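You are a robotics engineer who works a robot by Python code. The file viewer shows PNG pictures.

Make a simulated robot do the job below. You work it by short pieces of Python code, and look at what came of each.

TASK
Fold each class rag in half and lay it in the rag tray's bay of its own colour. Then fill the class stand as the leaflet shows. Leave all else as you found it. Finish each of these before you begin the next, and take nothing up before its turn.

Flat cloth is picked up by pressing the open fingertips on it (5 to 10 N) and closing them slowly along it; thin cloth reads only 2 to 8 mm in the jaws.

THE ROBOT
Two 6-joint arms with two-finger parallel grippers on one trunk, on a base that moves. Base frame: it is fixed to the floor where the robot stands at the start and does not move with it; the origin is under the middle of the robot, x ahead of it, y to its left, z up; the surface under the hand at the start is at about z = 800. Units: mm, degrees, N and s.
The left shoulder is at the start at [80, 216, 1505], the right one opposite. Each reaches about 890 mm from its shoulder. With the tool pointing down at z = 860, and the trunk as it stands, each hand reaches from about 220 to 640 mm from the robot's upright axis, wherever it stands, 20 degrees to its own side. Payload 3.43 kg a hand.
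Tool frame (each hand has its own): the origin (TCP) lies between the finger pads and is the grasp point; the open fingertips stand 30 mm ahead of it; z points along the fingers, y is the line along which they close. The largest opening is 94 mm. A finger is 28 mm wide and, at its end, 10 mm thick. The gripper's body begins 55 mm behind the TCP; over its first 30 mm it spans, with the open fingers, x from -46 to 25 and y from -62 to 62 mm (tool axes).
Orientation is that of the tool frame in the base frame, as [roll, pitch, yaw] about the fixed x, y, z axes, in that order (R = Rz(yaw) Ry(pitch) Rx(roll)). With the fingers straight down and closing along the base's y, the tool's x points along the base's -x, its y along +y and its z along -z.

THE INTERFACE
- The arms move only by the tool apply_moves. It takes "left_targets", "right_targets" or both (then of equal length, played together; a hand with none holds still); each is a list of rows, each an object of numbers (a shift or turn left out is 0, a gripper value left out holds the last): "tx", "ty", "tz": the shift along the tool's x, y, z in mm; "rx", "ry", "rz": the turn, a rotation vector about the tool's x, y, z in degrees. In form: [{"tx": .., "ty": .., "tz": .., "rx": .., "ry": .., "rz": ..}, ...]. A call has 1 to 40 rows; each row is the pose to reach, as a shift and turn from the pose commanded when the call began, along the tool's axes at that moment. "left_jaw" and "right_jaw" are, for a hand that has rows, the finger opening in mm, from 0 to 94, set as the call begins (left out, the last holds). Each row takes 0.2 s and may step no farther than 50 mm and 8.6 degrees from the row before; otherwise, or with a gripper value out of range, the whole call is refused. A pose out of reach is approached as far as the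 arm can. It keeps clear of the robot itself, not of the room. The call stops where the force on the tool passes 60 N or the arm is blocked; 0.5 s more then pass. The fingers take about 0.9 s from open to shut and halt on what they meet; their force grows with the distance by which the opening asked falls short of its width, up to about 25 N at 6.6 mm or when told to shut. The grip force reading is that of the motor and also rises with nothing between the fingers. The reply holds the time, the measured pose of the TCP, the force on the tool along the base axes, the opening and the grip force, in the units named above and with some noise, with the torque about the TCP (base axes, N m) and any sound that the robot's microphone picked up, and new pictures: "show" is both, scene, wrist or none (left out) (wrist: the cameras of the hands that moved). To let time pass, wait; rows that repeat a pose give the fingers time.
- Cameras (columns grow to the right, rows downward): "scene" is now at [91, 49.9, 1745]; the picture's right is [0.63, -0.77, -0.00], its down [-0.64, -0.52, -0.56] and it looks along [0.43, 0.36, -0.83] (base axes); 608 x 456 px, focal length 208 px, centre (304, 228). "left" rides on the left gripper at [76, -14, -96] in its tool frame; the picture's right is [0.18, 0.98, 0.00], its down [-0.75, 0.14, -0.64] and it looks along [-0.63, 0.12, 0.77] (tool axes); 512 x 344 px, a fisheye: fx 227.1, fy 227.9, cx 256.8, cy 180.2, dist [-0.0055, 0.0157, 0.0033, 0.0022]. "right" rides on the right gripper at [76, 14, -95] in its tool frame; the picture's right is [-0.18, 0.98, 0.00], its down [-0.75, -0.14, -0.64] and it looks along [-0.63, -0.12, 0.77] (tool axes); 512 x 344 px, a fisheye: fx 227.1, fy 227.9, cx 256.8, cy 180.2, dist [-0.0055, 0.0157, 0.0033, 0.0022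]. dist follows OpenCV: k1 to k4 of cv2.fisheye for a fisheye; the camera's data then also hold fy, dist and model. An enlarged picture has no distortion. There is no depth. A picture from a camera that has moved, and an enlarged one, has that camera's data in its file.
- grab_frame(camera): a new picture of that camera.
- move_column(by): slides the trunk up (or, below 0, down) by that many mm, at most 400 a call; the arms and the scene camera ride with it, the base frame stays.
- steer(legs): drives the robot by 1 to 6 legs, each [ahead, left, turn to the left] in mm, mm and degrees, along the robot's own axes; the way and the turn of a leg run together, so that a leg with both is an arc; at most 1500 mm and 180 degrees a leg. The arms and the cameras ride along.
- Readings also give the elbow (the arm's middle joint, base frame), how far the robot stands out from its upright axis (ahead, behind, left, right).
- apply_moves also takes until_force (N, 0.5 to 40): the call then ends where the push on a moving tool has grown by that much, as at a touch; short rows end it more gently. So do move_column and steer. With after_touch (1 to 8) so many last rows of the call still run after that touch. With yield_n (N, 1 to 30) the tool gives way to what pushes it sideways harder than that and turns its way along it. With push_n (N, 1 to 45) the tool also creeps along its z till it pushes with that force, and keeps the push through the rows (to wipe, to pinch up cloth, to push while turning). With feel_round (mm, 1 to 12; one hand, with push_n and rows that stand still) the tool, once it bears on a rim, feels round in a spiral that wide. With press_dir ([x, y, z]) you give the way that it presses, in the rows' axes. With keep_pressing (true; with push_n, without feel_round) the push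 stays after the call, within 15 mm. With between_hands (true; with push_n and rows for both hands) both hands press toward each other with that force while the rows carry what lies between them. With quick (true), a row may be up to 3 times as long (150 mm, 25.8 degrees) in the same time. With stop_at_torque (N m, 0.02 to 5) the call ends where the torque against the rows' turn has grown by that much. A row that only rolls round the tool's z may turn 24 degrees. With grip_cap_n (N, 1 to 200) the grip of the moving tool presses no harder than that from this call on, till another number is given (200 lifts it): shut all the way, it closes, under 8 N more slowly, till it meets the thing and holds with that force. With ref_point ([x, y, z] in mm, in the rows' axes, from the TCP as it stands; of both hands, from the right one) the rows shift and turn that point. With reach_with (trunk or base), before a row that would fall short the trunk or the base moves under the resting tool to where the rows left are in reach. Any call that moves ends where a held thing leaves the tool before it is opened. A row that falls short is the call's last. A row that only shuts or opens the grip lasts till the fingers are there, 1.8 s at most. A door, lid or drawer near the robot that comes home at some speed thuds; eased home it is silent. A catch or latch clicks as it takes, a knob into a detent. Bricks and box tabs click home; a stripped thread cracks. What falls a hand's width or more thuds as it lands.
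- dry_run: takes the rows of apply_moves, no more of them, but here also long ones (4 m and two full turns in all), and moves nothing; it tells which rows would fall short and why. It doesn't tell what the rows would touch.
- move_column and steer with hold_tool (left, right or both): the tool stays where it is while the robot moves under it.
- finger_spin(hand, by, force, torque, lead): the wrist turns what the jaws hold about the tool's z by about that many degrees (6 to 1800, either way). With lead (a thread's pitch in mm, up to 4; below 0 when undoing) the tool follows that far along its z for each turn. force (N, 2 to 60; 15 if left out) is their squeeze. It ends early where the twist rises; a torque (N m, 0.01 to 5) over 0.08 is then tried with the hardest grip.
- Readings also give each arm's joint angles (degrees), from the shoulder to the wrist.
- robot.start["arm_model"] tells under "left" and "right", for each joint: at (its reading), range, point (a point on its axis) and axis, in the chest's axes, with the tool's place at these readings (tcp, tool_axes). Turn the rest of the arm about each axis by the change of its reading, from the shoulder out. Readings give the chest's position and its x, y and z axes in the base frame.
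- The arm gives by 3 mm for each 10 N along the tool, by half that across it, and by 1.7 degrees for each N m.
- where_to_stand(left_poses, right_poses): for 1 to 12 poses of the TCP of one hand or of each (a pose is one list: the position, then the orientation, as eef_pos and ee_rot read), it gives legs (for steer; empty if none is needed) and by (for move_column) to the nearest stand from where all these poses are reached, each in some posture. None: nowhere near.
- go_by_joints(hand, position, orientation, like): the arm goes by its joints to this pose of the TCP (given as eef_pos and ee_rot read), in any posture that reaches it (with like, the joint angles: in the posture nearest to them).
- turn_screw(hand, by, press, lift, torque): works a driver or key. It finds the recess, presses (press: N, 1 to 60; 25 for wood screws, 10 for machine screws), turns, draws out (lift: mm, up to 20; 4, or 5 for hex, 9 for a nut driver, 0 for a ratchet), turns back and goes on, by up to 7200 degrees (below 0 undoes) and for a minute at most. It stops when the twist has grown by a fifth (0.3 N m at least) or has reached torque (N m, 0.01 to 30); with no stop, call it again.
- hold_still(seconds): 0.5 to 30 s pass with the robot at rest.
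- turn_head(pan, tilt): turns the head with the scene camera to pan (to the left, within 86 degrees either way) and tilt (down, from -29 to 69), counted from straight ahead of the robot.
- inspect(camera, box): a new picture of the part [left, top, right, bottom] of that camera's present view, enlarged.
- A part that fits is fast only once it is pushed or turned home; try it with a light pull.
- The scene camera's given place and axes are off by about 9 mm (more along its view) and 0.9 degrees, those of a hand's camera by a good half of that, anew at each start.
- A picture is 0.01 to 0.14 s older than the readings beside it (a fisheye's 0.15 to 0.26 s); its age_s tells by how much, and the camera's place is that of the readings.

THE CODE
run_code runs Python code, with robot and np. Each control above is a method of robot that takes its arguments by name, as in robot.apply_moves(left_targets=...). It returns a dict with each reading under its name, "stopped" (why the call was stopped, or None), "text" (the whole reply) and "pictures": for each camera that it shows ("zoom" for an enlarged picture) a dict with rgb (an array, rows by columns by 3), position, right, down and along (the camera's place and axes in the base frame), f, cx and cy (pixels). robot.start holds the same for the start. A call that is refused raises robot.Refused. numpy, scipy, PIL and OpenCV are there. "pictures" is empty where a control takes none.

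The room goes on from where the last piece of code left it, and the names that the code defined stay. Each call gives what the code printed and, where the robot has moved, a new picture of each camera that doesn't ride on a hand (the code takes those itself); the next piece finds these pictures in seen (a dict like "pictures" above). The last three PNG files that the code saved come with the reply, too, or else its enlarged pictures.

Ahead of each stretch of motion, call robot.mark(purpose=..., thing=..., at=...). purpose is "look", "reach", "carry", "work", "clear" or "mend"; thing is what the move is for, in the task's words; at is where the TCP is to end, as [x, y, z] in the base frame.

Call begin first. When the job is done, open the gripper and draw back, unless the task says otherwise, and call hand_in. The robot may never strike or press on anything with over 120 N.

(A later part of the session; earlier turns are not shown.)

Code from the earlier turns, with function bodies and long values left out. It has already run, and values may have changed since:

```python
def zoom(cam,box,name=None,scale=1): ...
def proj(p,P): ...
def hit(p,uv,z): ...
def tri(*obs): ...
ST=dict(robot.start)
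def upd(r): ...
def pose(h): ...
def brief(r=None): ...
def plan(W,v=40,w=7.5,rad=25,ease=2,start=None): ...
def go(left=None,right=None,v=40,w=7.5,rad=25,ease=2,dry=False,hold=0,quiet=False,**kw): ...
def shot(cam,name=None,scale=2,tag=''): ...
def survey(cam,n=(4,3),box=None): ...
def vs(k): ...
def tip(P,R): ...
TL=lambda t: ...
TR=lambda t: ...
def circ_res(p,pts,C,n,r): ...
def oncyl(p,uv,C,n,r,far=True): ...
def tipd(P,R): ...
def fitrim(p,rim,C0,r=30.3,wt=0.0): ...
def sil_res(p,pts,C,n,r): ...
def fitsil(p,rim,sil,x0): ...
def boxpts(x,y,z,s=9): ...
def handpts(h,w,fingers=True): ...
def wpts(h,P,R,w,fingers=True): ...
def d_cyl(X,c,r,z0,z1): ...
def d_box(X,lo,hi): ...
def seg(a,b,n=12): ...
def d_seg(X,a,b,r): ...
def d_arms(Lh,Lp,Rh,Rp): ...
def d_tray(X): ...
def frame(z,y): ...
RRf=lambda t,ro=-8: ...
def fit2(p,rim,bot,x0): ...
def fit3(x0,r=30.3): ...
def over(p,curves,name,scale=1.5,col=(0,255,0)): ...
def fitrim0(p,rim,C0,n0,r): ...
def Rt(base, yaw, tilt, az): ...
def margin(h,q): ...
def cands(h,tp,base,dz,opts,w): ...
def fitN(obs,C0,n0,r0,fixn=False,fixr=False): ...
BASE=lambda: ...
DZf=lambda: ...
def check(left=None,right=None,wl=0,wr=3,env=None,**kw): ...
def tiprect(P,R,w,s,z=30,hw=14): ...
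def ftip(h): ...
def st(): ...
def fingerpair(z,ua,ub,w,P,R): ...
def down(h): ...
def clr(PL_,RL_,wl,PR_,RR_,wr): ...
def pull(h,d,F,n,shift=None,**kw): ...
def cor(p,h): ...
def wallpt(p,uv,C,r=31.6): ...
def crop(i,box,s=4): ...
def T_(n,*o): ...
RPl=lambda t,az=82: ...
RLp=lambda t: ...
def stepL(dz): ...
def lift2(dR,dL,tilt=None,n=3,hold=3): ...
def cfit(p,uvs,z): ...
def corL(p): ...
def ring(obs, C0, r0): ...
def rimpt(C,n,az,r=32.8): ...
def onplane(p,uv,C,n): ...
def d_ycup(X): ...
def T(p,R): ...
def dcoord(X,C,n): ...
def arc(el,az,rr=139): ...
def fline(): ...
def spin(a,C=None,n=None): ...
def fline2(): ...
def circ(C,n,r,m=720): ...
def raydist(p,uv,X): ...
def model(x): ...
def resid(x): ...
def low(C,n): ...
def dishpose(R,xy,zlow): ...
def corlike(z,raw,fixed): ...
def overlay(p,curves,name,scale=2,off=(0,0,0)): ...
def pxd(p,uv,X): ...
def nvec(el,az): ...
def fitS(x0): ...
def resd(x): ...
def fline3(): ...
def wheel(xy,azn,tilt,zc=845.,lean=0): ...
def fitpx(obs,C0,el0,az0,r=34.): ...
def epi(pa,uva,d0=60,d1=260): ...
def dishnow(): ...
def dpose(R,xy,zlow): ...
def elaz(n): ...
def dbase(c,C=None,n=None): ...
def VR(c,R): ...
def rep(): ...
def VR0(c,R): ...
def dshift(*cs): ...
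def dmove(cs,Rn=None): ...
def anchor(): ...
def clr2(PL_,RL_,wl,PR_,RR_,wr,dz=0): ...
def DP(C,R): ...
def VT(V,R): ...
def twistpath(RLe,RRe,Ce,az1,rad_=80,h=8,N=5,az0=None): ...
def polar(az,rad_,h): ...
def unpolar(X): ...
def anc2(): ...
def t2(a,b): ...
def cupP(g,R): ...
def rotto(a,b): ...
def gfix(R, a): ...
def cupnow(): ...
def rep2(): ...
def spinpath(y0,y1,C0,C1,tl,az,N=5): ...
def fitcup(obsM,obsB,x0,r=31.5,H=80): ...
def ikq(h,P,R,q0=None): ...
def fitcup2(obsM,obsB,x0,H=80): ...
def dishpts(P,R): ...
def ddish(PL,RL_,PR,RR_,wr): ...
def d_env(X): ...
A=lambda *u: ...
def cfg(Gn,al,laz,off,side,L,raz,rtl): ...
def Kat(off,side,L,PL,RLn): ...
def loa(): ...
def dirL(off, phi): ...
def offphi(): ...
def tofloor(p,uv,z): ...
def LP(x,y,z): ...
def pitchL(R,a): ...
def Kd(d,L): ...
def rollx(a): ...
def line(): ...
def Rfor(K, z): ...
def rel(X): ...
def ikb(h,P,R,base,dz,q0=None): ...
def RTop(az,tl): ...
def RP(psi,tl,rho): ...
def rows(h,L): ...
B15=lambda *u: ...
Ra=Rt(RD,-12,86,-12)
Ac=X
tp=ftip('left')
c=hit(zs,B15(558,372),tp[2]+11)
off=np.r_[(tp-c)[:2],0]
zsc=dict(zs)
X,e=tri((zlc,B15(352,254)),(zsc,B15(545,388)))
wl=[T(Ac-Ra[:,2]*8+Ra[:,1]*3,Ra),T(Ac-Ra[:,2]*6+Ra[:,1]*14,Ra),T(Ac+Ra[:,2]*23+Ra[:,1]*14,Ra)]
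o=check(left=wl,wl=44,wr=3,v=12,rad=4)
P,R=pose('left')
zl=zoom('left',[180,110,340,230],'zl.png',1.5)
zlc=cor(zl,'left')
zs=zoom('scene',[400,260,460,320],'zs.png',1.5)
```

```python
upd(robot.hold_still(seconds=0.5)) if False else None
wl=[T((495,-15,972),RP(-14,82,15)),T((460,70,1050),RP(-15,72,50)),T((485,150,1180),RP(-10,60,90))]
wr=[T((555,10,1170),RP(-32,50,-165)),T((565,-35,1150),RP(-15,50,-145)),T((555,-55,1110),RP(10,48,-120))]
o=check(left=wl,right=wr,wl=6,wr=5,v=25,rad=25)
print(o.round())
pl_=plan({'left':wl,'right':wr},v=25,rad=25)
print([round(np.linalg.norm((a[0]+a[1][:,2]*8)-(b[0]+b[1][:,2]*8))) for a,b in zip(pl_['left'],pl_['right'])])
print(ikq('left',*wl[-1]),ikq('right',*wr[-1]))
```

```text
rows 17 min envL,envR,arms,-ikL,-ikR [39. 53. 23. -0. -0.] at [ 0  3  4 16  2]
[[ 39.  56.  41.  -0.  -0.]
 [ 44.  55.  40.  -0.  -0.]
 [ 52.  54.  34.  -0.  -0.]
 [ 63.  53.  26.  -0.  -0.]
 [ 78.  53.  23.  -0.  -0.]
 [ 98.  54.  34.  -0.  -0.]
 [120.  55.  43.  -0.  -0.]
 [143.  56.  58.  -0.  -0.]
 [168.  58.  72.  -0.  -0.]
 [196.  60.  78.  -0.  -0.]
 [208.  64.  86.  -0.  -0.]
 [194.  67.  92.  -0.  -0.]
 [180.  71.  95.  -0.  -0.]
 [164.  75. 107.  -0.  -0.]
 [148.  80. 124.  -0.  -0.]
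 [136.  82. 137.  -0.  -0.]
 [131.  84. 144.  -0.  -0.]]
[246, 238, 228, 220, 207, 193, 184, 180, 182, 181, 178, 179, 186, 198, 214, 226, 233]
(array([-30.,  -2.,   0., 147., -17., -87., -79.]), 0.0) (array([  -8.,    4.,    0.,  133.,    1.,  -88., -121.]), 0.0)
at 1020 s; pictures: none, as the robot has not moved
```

```python
wl=[T((497,-15,972),RP(-15,82,15)),T((475,70,1050),RP(-17,72,50)),T((520,150,1180),RP(-12,58,90))]
wr=[T((557,10,1170),RP(-32,50,-165)),T((572,-35,1150),RP(-15,50,-145)),T((575,-50,1110),RP(10,46,-120))]
o=check(left=wl,right=wr,wl=6,wr=5,v=25,rad=25)
assert o[:,3:].min()>-1 and o[:,2].min()>15 and o[:,:2].min()>15
print(ikq('left',*wl[-1]),ikq('right',*wr[-1]))
robot.mark(purpose='work',thing='yellow rag',at=[float(x) for x in wl[-1][0]])
go(left=wl,right=wr,v=25,rad=25)
pl=shot('left','l.png',1.8);pr=shot('right','r.png',1.8)
zs=zoom('scene',[340,190,500,330],'zs.png',1.5)
```

```text
rows 17 min envL,envR,arms,-ikL,-ikR [39. 50. 28. -0. -0.] at [ 0  4  3 15  2]
(array([  -8.,    2.,    0.,  142., -164.,   87.,   87.]), 72.9) (array([  -8.,    8.,    0.,  129.,    1.,  -91., -121.]), 0.0)
t 1023.7 stopped: None chest [  -1.    87.1 1421.6]
  left [ 494.3  152.7 1195.9] [122.3  -0.2  77.6] F [ 1.8 -2.7 -1.4] w 6.3 g 23.3 q [-25.   4. 142. -10. -89. -83.]
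  right [ 551.3  -54.  1132.5] [-138.1  -20.5  -58.3] F [-1.3  2.2  1.7] w 4.6 g 25.3 q [  -8.    8.  129.    1.  -91. -121.]
  > left joints allow a turn about the tool's z of: [90.0, -250.0]
  > right joints allow a turn about the tool's z of: [290.0, -50.0]
at 1024 s; pictures: scene, l.png, r.png, zs.png
```

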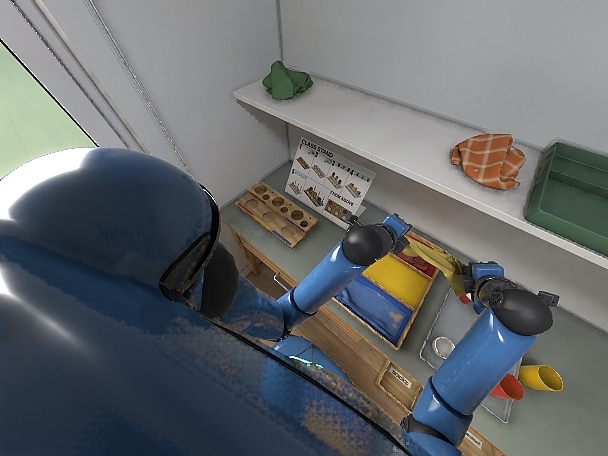

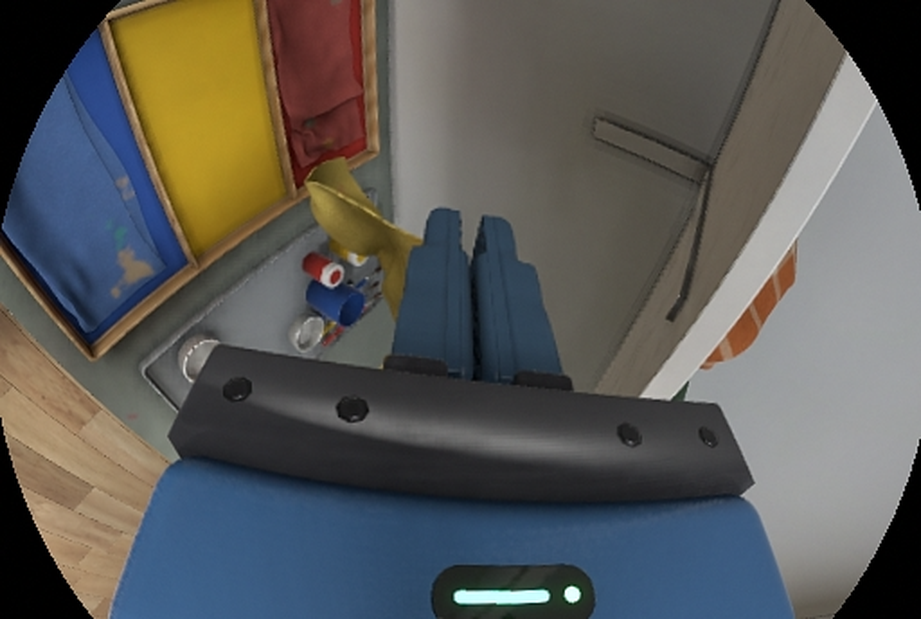

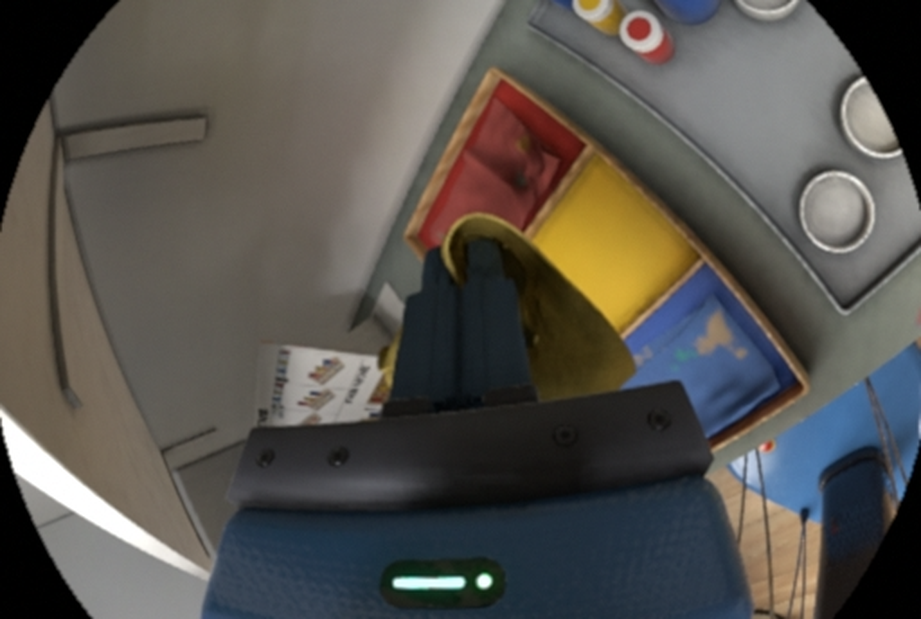

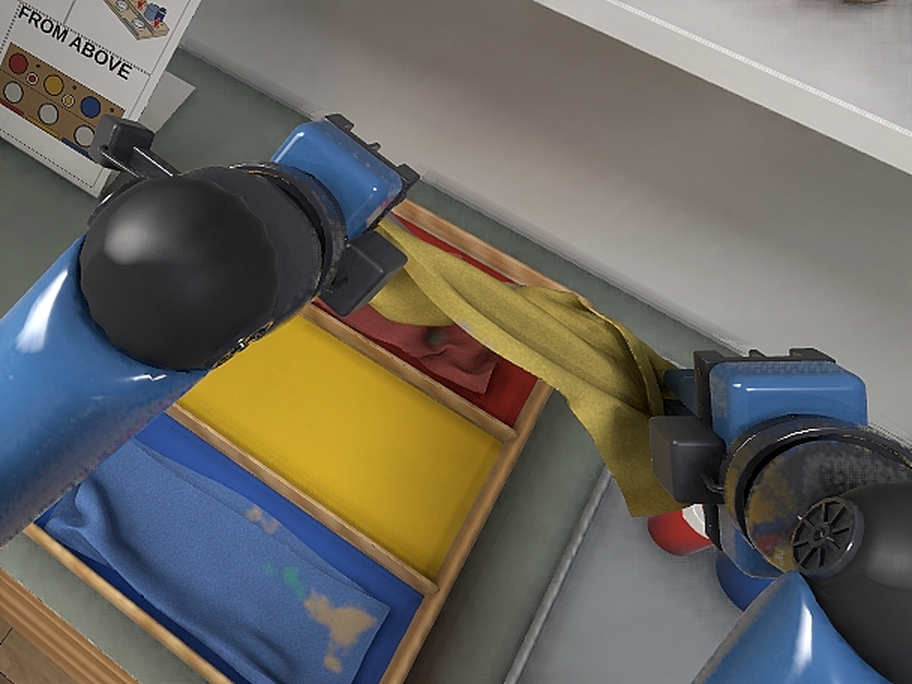

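```python
wr=[T((575,-20,1065),RP(15,44,-110)),T((568,20,1020),RP(20,42,-100))]
o=check(right=wr,wl=6,wr=5,v=25,rad=25)
assert o[:,3:].min()>-1 and o[:,2].min()>15 and o[:,:2].min()>15
robot.mark(purpose='work',thing='yellow rag',at=[float(x) for x in wr[-1][0]])
go(right=wr,v=25,rad=25,quiet=True); st()
wr=[T((560,12,1026),RP(20,42,-100)),T((515,-25,1040),RP(28,50,-80)),T((455,-10,985),RP(48,74,0))]
o=check(right=wr,wl=6,wr=40,v=25,rad=15)
assert o[:,3:].min()>-1 and o[:,2].min()>15 and o[:,:2].min()>15
robot.mark(purpose='clear',thing='yellow rag',at=[float(x) for x in wr[-1][0]])
go(right=wr,v=25,rad=15,right_jaw=40)
pl=shot('left','l.png',1.8);pr=shot('right','r.png',1.8)
zs=zoom('scene',[340,190,500,330],'zs.png',1.5)
```

```text
rows 7 min envL,envR,arms,-ikL,-ikR [103.  70.  99.  -0.  -0.] at [0 0 6 0 4]
t 1026.0 None | L tip [ 519.3  147.3 1179.5] F [1.5, -1.6, -2.5] w 6.3 | R tip [ 571.3   20.6 1019.5] F [0.0, 1.4, 3.2] w 4.6
rows 15 min envL,envR,arms,-ikL,-ikR [103. 105. 102.  -0.  -0.] at [ 0 14  0  0  3]
t 1029.4 stopped: None chest [  -1.    87.  1421.6]
  left [ 494.2  152.  1194.6] [122.3  -0.1  77.7] F [-0.1 -4.8 -6.5] w 6.4 g 23.2 q [-25.   4. 141. -11. -89. -83.]
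  right [435.1 -33.  993.2] [ 179.2   74.5 -132.7] F [0.8 4.8 6.3] w 39.5 g 0.0 q [ 14. -20. 113.  71. -64. -78.]
  > right joints allow a turn about the tool's z of: [250.0, -90.0]
at 1030 s; pictures: scene, l.png, r.png, zs.png
```

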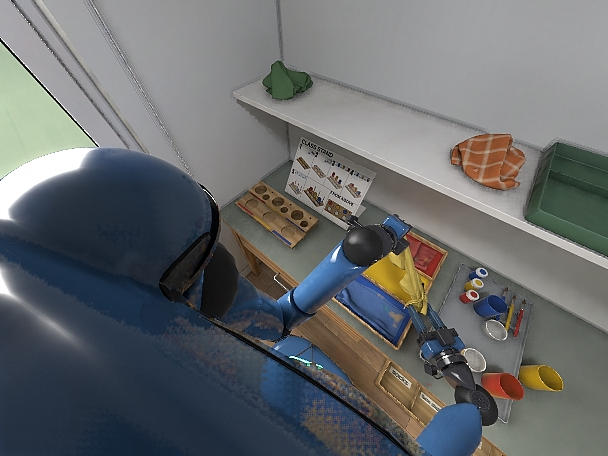

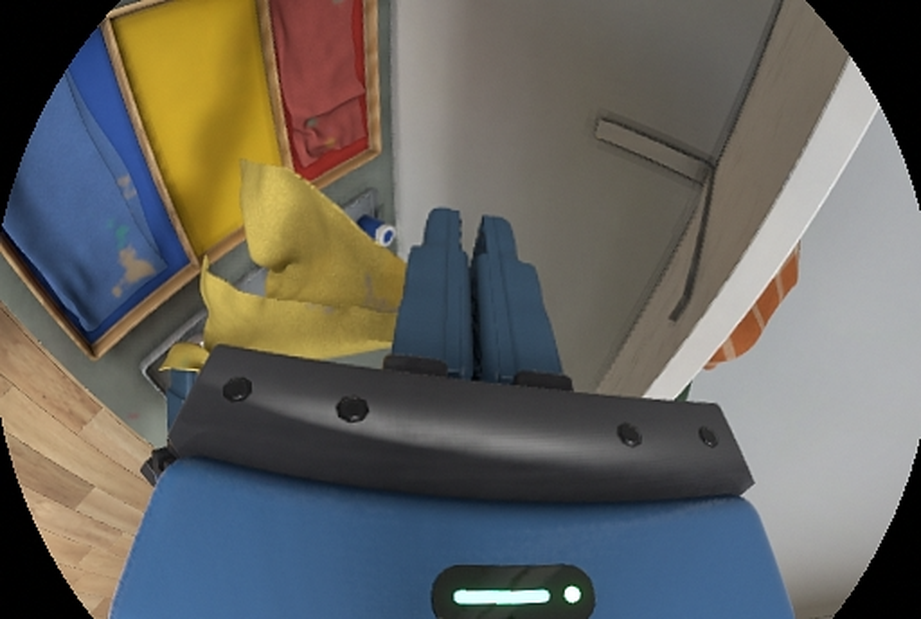

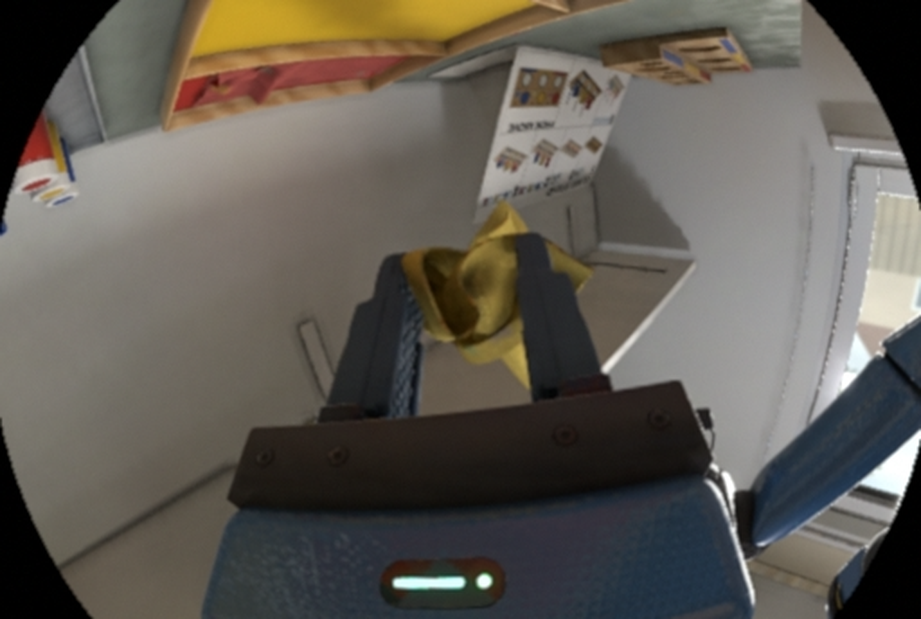

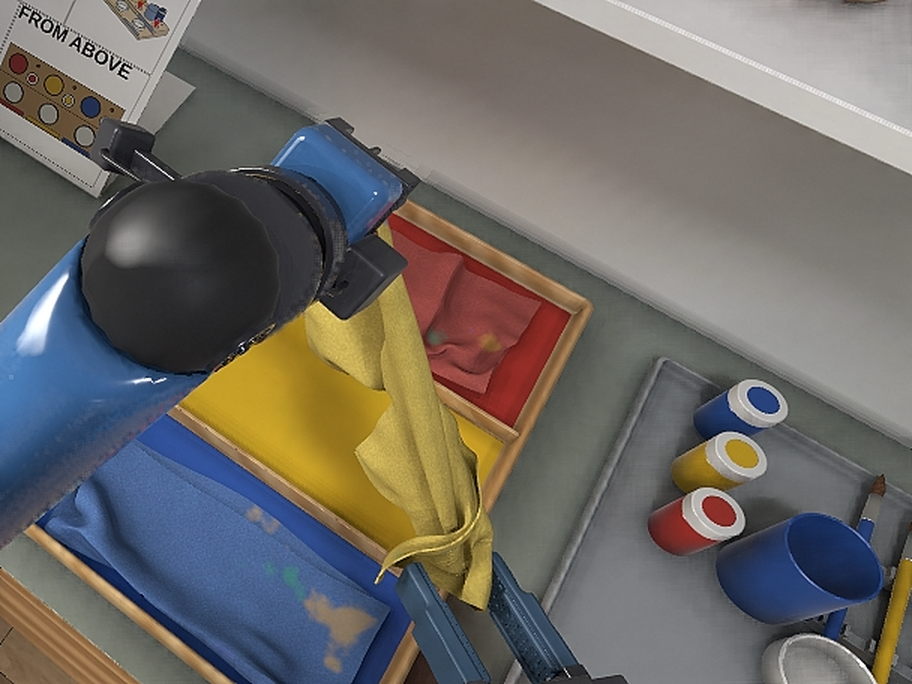

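```python
zr=zoom('right',[200,100,340,220],'zr.png',1.5)
zs=zoom('scene',[400,280,445,330],'zs.png',1.5)
zl=zoom('left',[60,130,170,240],'zl.png',1.5)
```

```text
at 1033 s; pictures: zr.png, zs.png, zl.png
```

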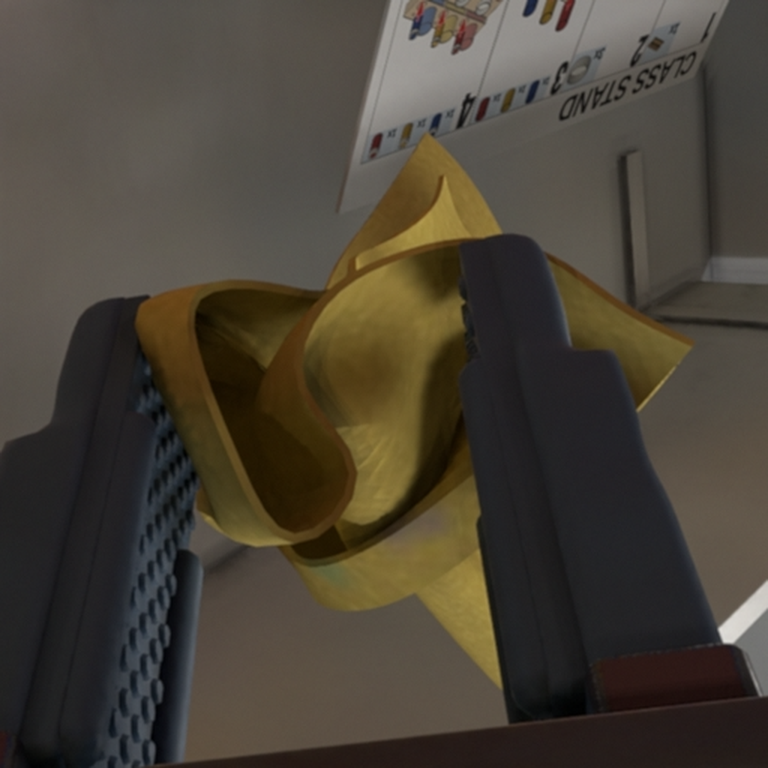

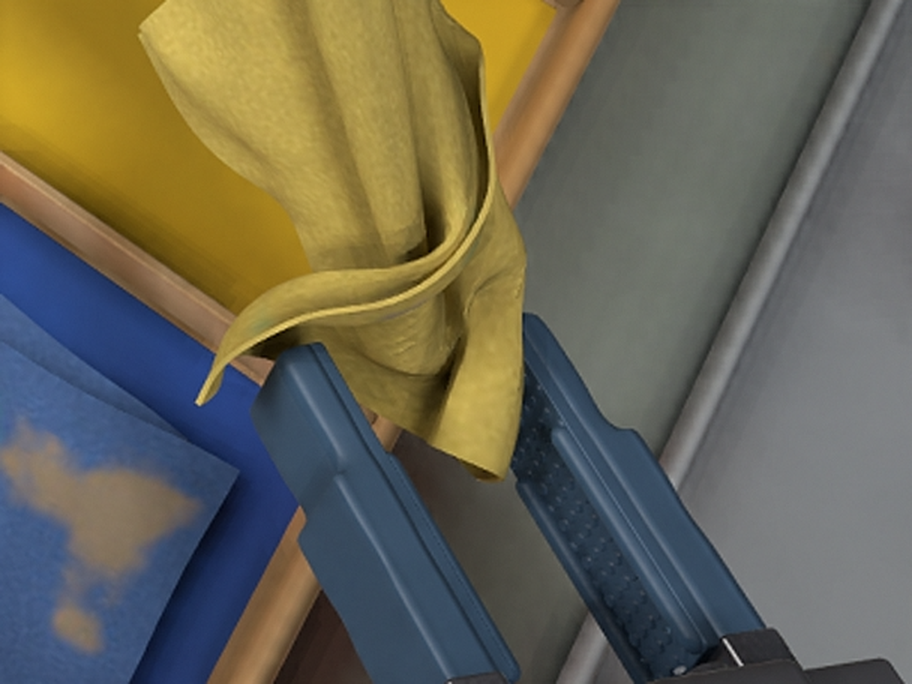

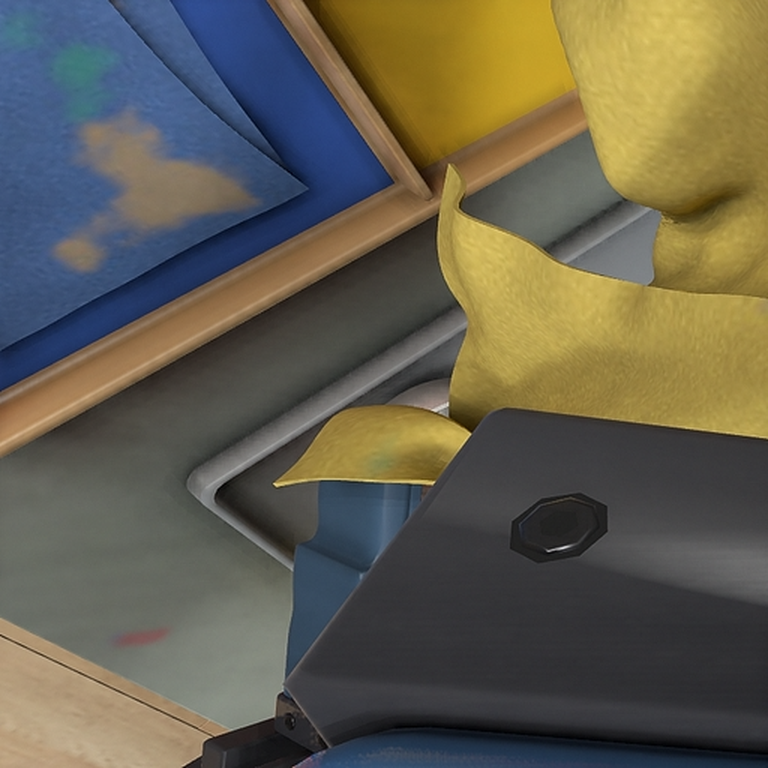

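```python
P,R=pose('right')
robot.mark(purpose='mend',thing='yellow rag',at=[float(x) for x in P])
upd(robot.apply_moves(right_targets=[{'tz':0}]*3,right_jaw=80)); st()
pr=shot('right','r.png',1.8)
zs=zoom('scene',[370,230,470,340],'zs.png',1.5)
```

```text
t 1034.8 None | L tip [ 520.9  147.  1178.5] F [-0.7, -4.9, -7.2] w 6.4 | R tip [455.4 -10.6 987.5] F [0.3, 6.0, 8.4] w 78.9
at 1035 s; pictures: scene, r.png, zs.png
```

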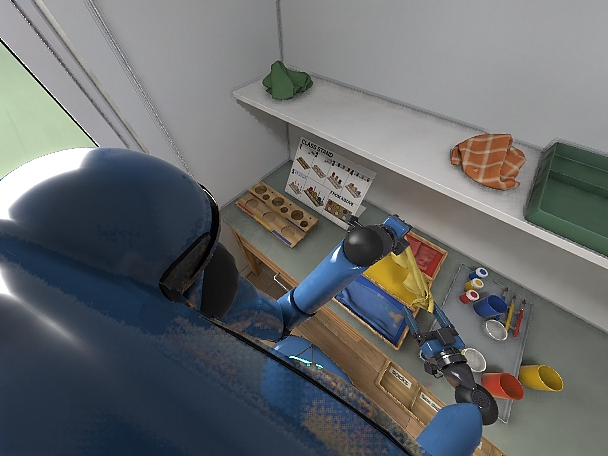

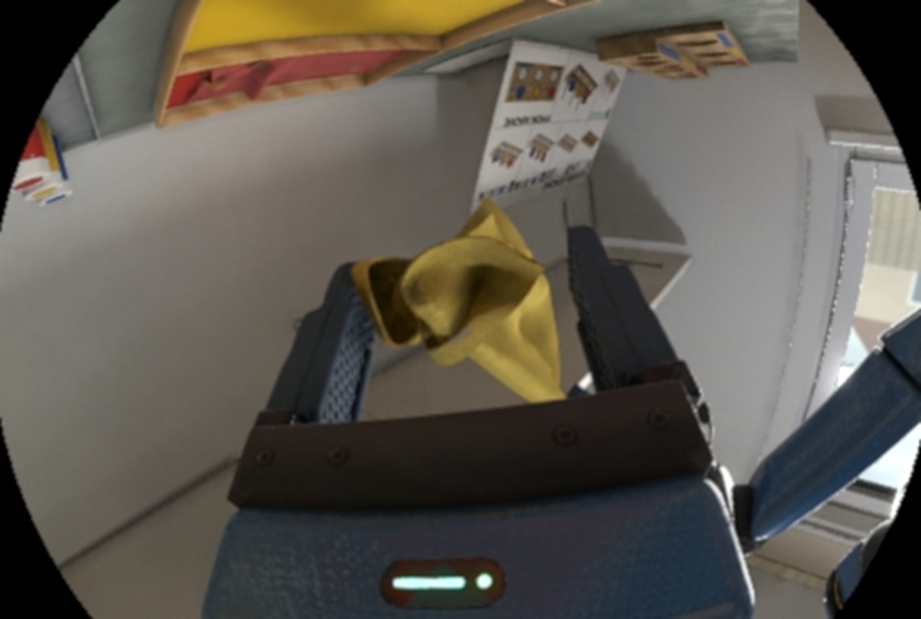

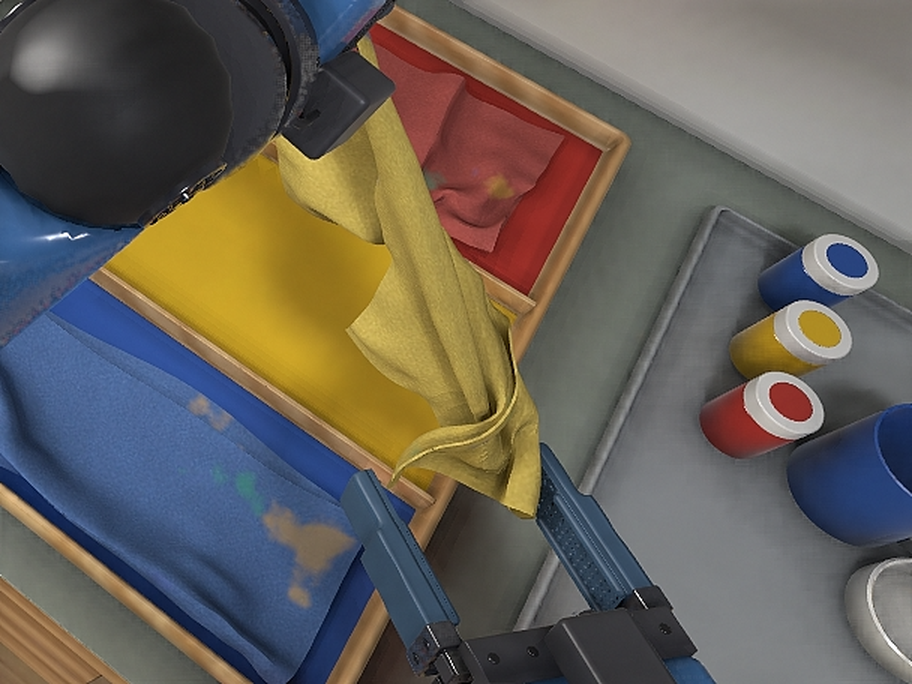

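```python
PL,RL_=pose('left'); KL=PL+RL_[:,2]*8
P,R=pose('right'); S_t=np.array([0,-40,25.]); S=P+R@S_t; print(S,np.linalg.norm(S-KL))
def SP(S,R): return (np.array(S,float)-R@S_t,R)
def on(el,d,az=-97):
    return KL+d*np.array([np.cos(np.radians(el))*np.cos(np.radians(az)),np.cos(np.radians(el))*np.sin(np.radians(az)),-np.sin(np.radians(el))])
d0=np.linalg.norm(S-KL)
wr=[SP(on(43,d0-10),RP(58,83,25)),SP(on(36,d0-2),RP(68,91,50))]
o=check(right=wr,wl=6,wr=80,v=20,rad=15)
assert o[:,3:].min()>-1 and o[:,2].min()>15 and o[:,:2].min()>15
u=KL-on(36,d0); u/=np.linalg.norm(u); print(wr[-1][1].T@u)
robot.mark(purpose='mend',thing='yellow rag',at=[float(x) for x in wr[-1][0]])
go(right=wr,v=20,rad=15)
pr=shot('right','r.png',1.8)
zs=zoom('scene',[370,230,470,340],'zs.png',1.5)
```

```text
[482.3 -40.6 988.6] 278.96049970076456
rows 9 min envL,envR,arms,-ikL,-ikR [102. 107. 184.  -0.  -0.] at [0 0 4 0 6]
[-0.2  0.6  0.8]
t 1037.0 stopped: None chest [  -0.8   86.8 1421.6]
  left [ 495.2  152.3 1196.5] [122.1   0.   77.7] F [-0.7 -2.6 -2.5] w 6.3 g 22.7 q [-25.   4. 142. -11. -89. -83.]
  right [ 439.5  -83.  1056.3] [ 89.9  39.7 157. ] F [0.4 2.4 2.6] w 79.5 g 0.1 q [ 28.  -7. 103.  91. -95. -33.]
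  > right joints allow a turn about the tool's z of: [200.0, -130.0]
at 1037 s; pictures: scene, r.png, zs.png
```

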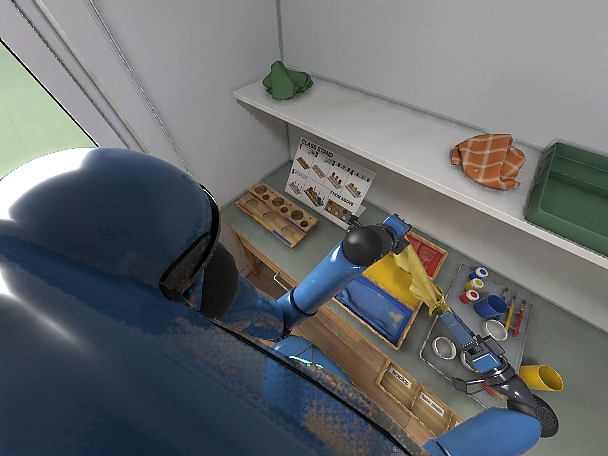

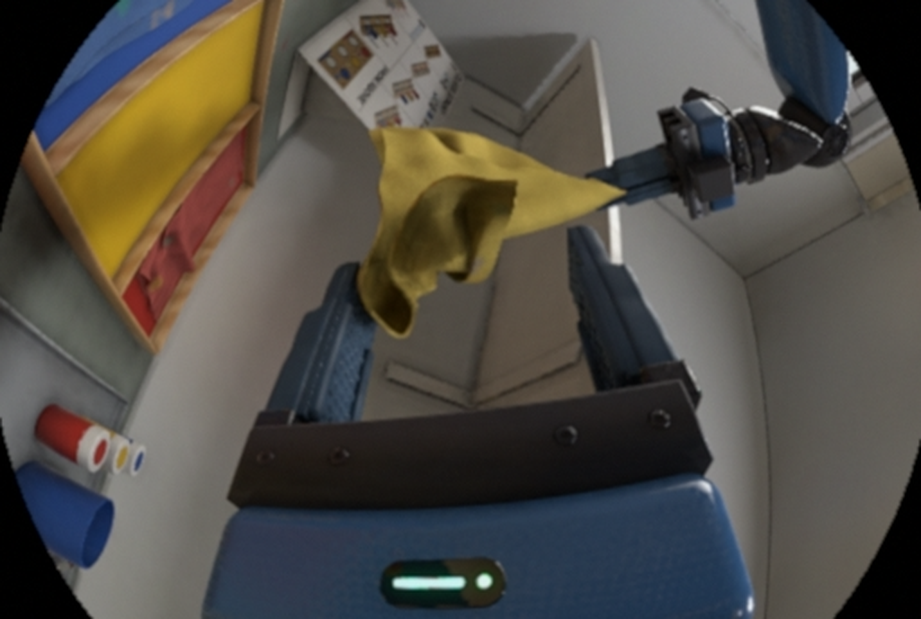

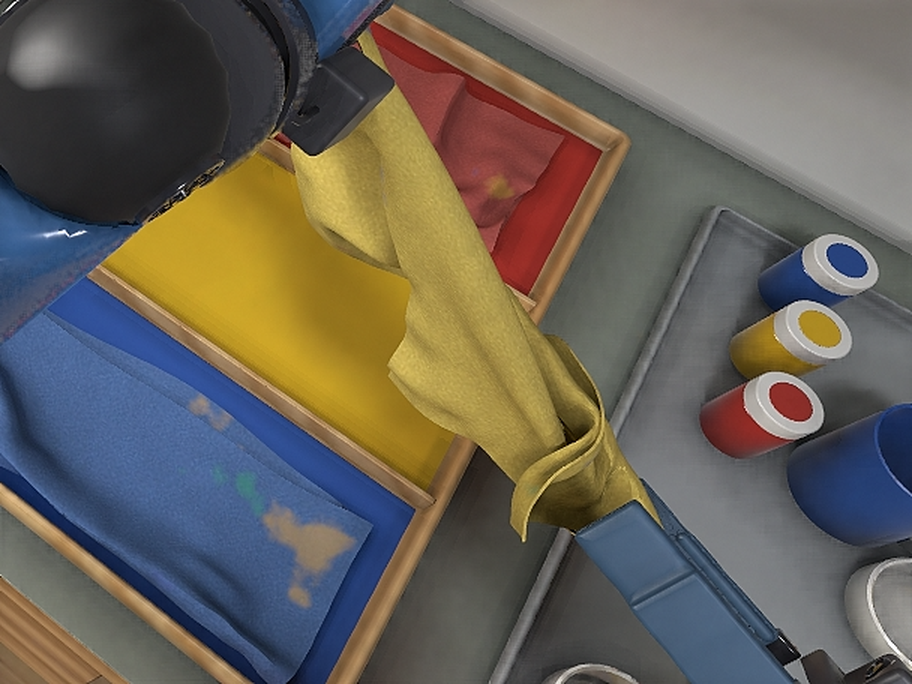

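```python
zr=zoom('right',[170,110,270,210],'zr0.png',1.5)
P,R=pose('right'); S=P+R@S_t; u=(S-KL)/np.linalg.norm(S-KL)
wr=[(P+u*25,R)]
o=check(right=wr,wl=6,wr=80,v=8)
assert o[:,3:].min()>-1 and o[:,2].min()>15 and o[:,:2].min()>15
robot.mark(purpose='mend',thing='yellow rag',at=[float(x) for x in wr[-1][0]])
go(right=wr,v=8,until_force=9,quiet=True); st()
pr=shot('right','r.png',1.8)
zs=zoom('scene',[370,230,470,340],'zs.png',1.5)
```

```text
rows 6 min envL,envR,arms,-ikL,-ikR [102. 131. 199.  -0.  -0.] at [0 5 0 0 3]
t 1039.4 stopped in row 6 (right hand): the force on the tool changed by as much as was asked; the commanded pose now lies on the row's line, as far along as the tool got | L tip [ 520.1  143.6 1175.1] F [-1.0, -6.5, -5.5] w 6.4 | R tip [ 449.6  -70.5 1046.4] F [0.9, 6.4, 5.1] w 78.4
at 1040 s; pictures: scene, zr0.png, r.png, zs.png
```

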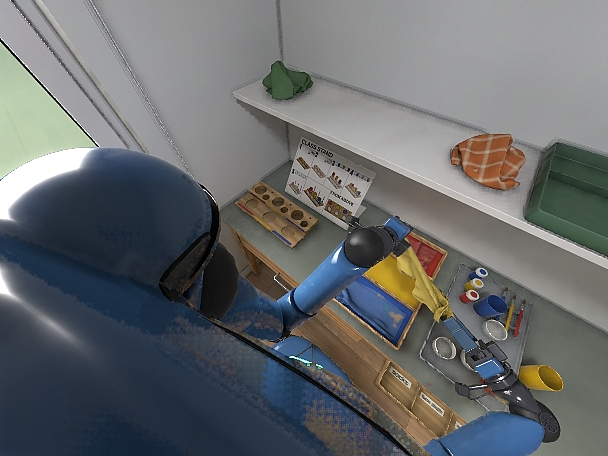

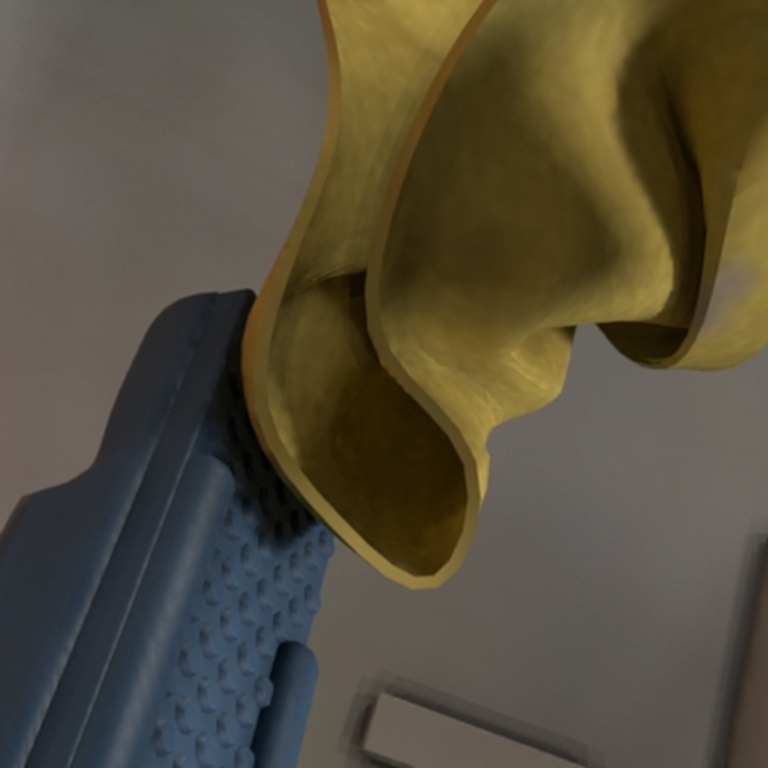

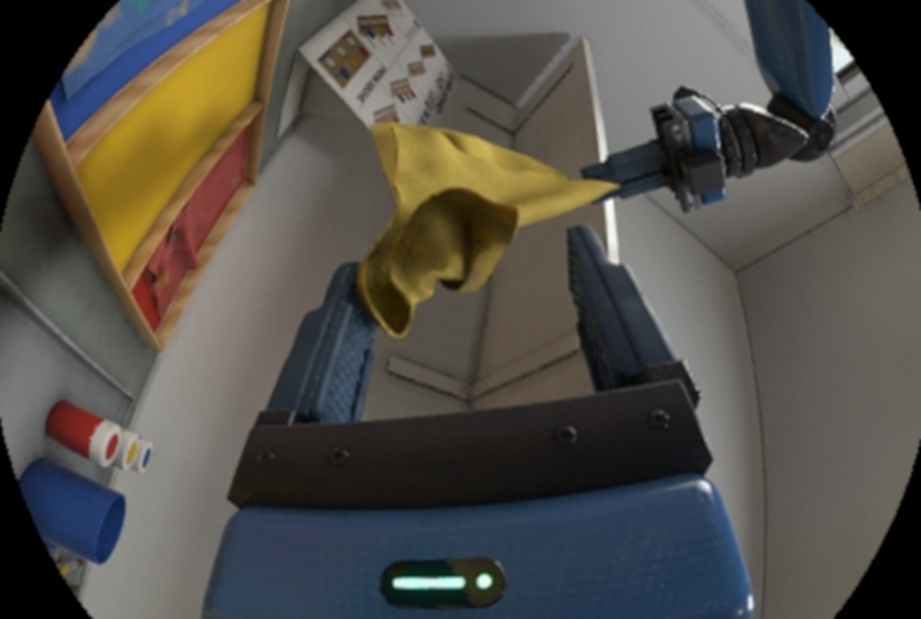

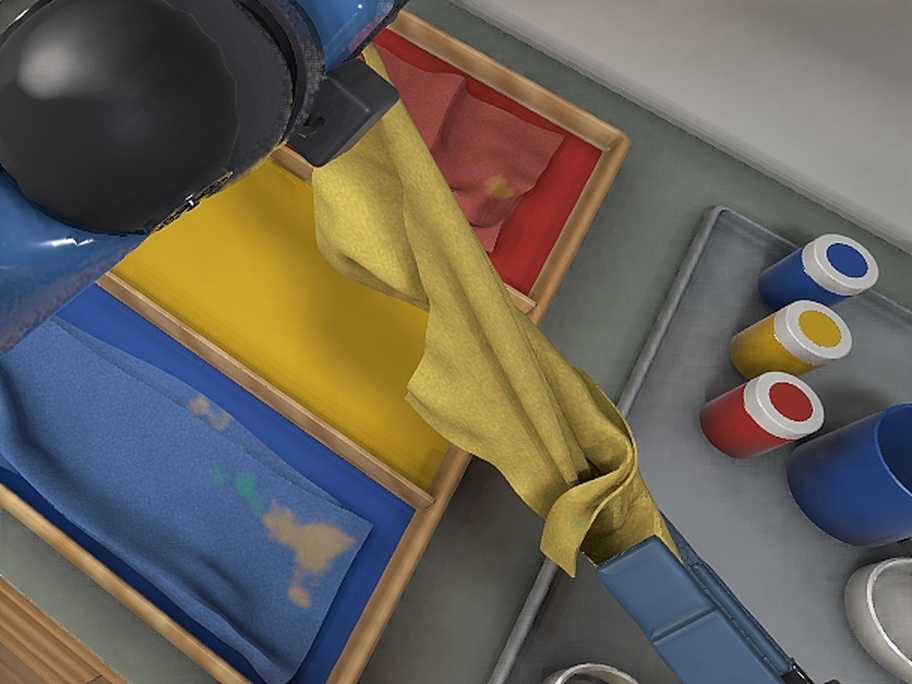

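```python
zr=zoom('right',[180,130,240,190],'zr0.png',1.5)
zs=zoom('scene',[430,300,460,325],'zs.png',1.5)
pl=shot('left','l.png',1.8)
P,R=pose('right')
zrc=cor(zr,'right')
for x in (-14,0,14):
    print(x,[np.round(np.array(proj(zrc,P+R@np.array([x,-39.2,z])))*1.5) for z in (30,20,10,0)])
```

```text
-14 [array([399., 598.]), array([371., 706.]), array([340., 825.]), array([307., 957.])]
0 [array([322., 414.]), array([289., 519.]), array([253., 635.]), array([212., 765.])]
14 [array([237., 208.]), array([197., 308.]), array([153., 420.]), array([103., 546.])]
at 1041 s; pictures: zr0.png, zs.png, l.png
```

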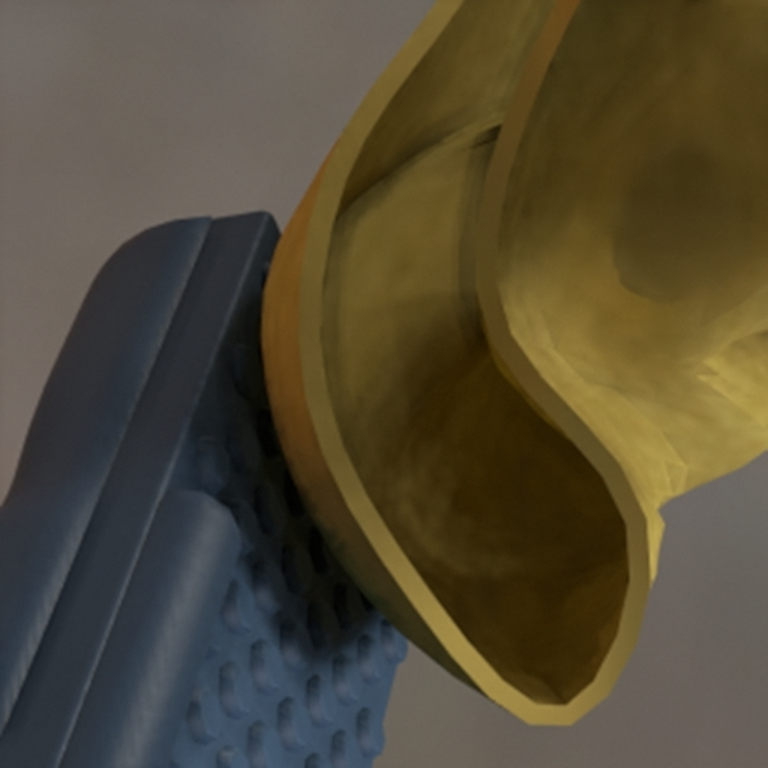

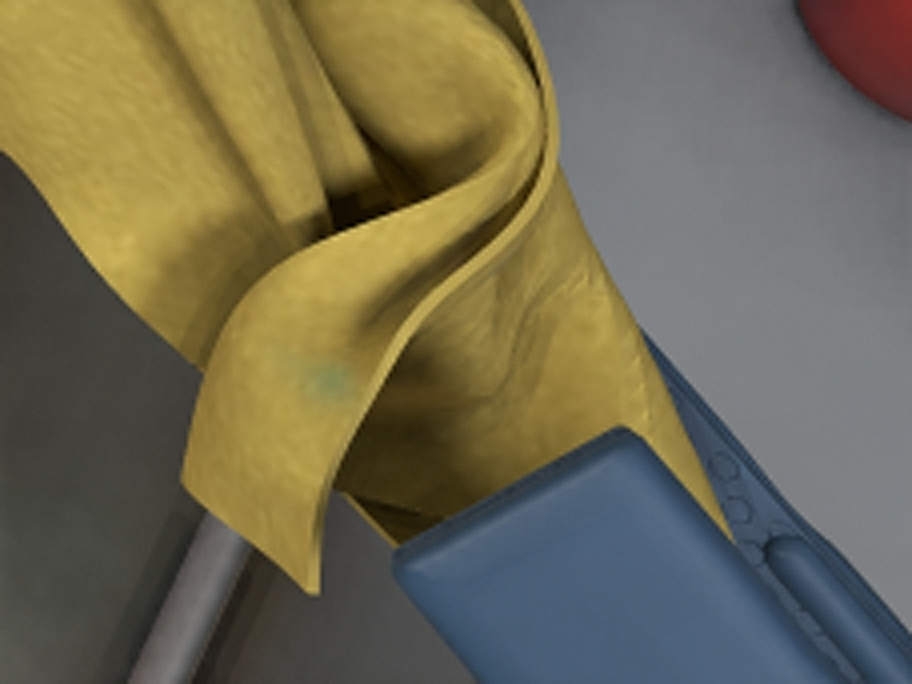

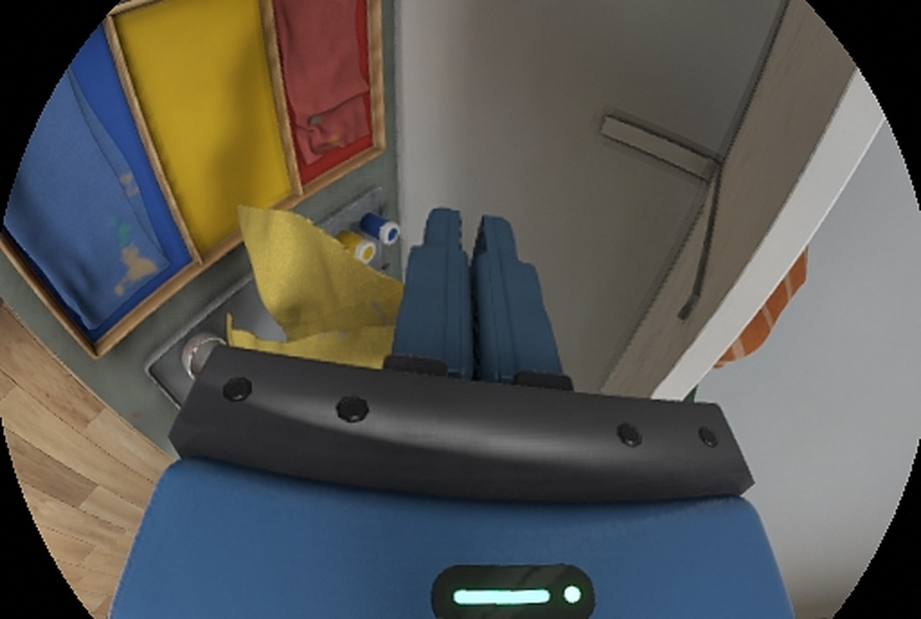

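```python
PL,RL_=pose('left'); P,R=pose('right'); S=P+R@S_t; print(S,np.linalg.norm(S-KL))
d1=281
wr=[SP(on(36,d1),RP(76,78,72)),SP(on(36,d1),RP(82,62,90))]
o=check(right=wr,wl=6,wr=80,v=25,rad=15)
assert o[:,3:].min()>-1 and o[:,2].min()>15 and o[:,:2].min()>15
u=KL-on(36,d0); u/=np.linalg.norm(u); print(wr[-1][1].T@u)
robot.mark(purpose='mend',thing='yellow rag',at=[float(x) for x in wr[-1][0]])
go(right=wr,v=25,rad=15,quiet=True); st()
if np.linalg.norm(ST['right_force'] if 'right_force' in ST else [9,9,9])>1.5:
    P,R=pose('right')
    go(right=[(P-u*36,R)],v=6,until_force=17,quiet=True); st()
print([k for k in ST])
pr=shot('right','r.png',1.8)
zs=zoom('scene',[370,230,470,340],'zs.png',1.5)
```

```text
[ 471.4  -84.3 1015.4] 294.79308488531115
rows 9 min envL,envR,arms,-ikL,-ikR [105. 132. 174.  -0.  -0.] at [0 8 8 0 6]
[0.  0.9 0.4]
t 1042.9 None | L tip [ 520.5  144.6 1177.3] F [-0.3, -1.1, -1.0] w 6.3 | R tip [ 478.7  -54.  1053.5] F [0.6, 2.2, 1.8] w 79.1
t 1045.2 None | L tip [ 519.8  141.9 1173.2] F [-1.9, -14.3, -10.6] w 6.3 | R tip [ 475.6  -78.8 1037.5] F [2.7, 14.2, 10.8] w 76.5
['stopped', 'text', 'time_s', 'left_eef_pos', 'left_ee_rot', 'left_wrist_force', 'left_ft_torque', 'left_gripper_width', 'left_grip_force', 'left_joint angles', 'left_elbow', 'right_eef_pos', 'right_ee_rot', 'right_wrist_force', 'right_ft_torque', 'right_gripper_width', 'right_grip_force', 'right_joint angles', 'right_elbow', 'trunk travel left (down, up)', 'robot x, y, heading', 'stands out', 'chest position', 'chest axes', 'head pan, tilt', 'pictures', 'arm_model', "left joints allow a turn about the tool's z of", "right joints allow a turn about the tool's z of", 'left_mean force', 'right_mean force', 'stopped in row 4 (left hand)', 'stopped in row 6 (left hand)', 'stopped in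 row 7 (left hand)', 'left_still pressing with', 'stopped in row 10 (right hand)', 'stopped in row 9 (left hand)', 'stopped in row 6 (right hand)', 'stopped in row 5 (left hand)', 'left hand out of reach, approached as far as the arm can', 'stopped in row 18 (right hand)', 'stopped in row 9 (right hand)', 'right hand out of reach, approached as far as the arm can', 'stopped in row 8 (right hand)', 'stopped in row 17 (right hand)', 'stopped in row 10 (left hand)', 'stopped in row 15 (right hand)', 'stopped in row 12 (right hand)', 'stopped in row 11 (right hand)', 'stopped in row 13 (left hand)', 'stopped in row 4 (right hand)', 'stopped in row 8 (left hand)', 'stopped in row 7 (right hand)', 'stopped in row 13 (right hand)', 'stopped in row 5 (right hand)', 'stopped in row 3 (right hand)']
at 1045 s; pictures: scene, r.png, zs.png
```

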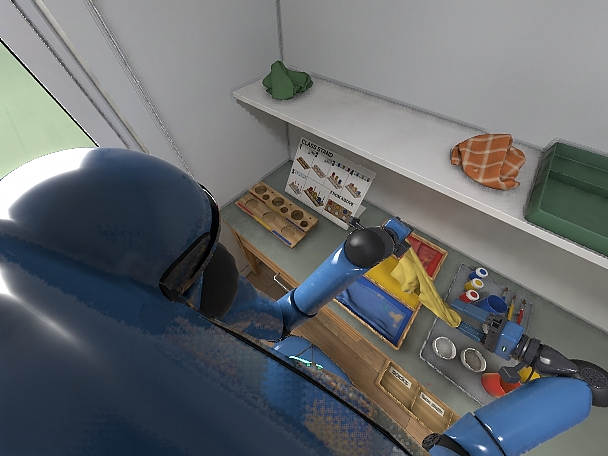

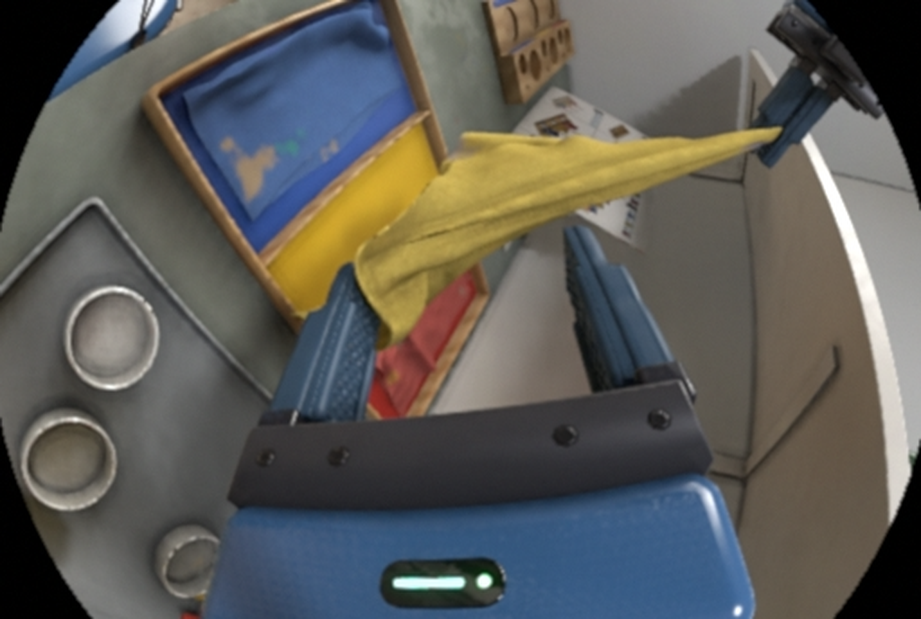

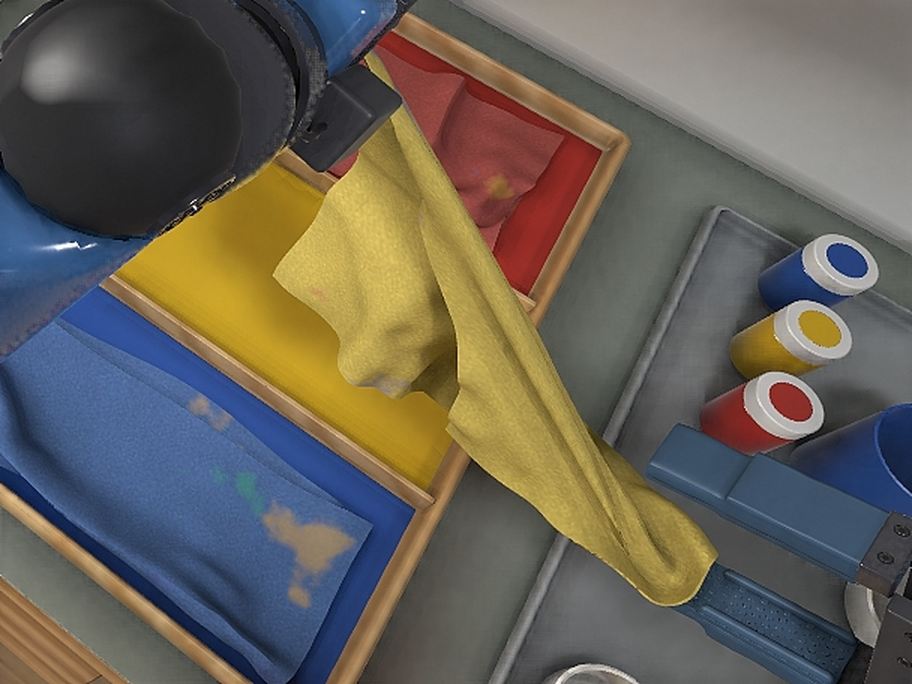

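```python
zs=zoom('scene',[445,312,470,335],'zs.png',1.5)
zr=zoom('right',[170,125,250,205],'zr0.png',1.5)
zr2=zoom('right',[390,30,490,120],'zr1.png',1.5)
```

```text
at 1045 s; pictures: zs.png, zr0.png, zr1.png
```

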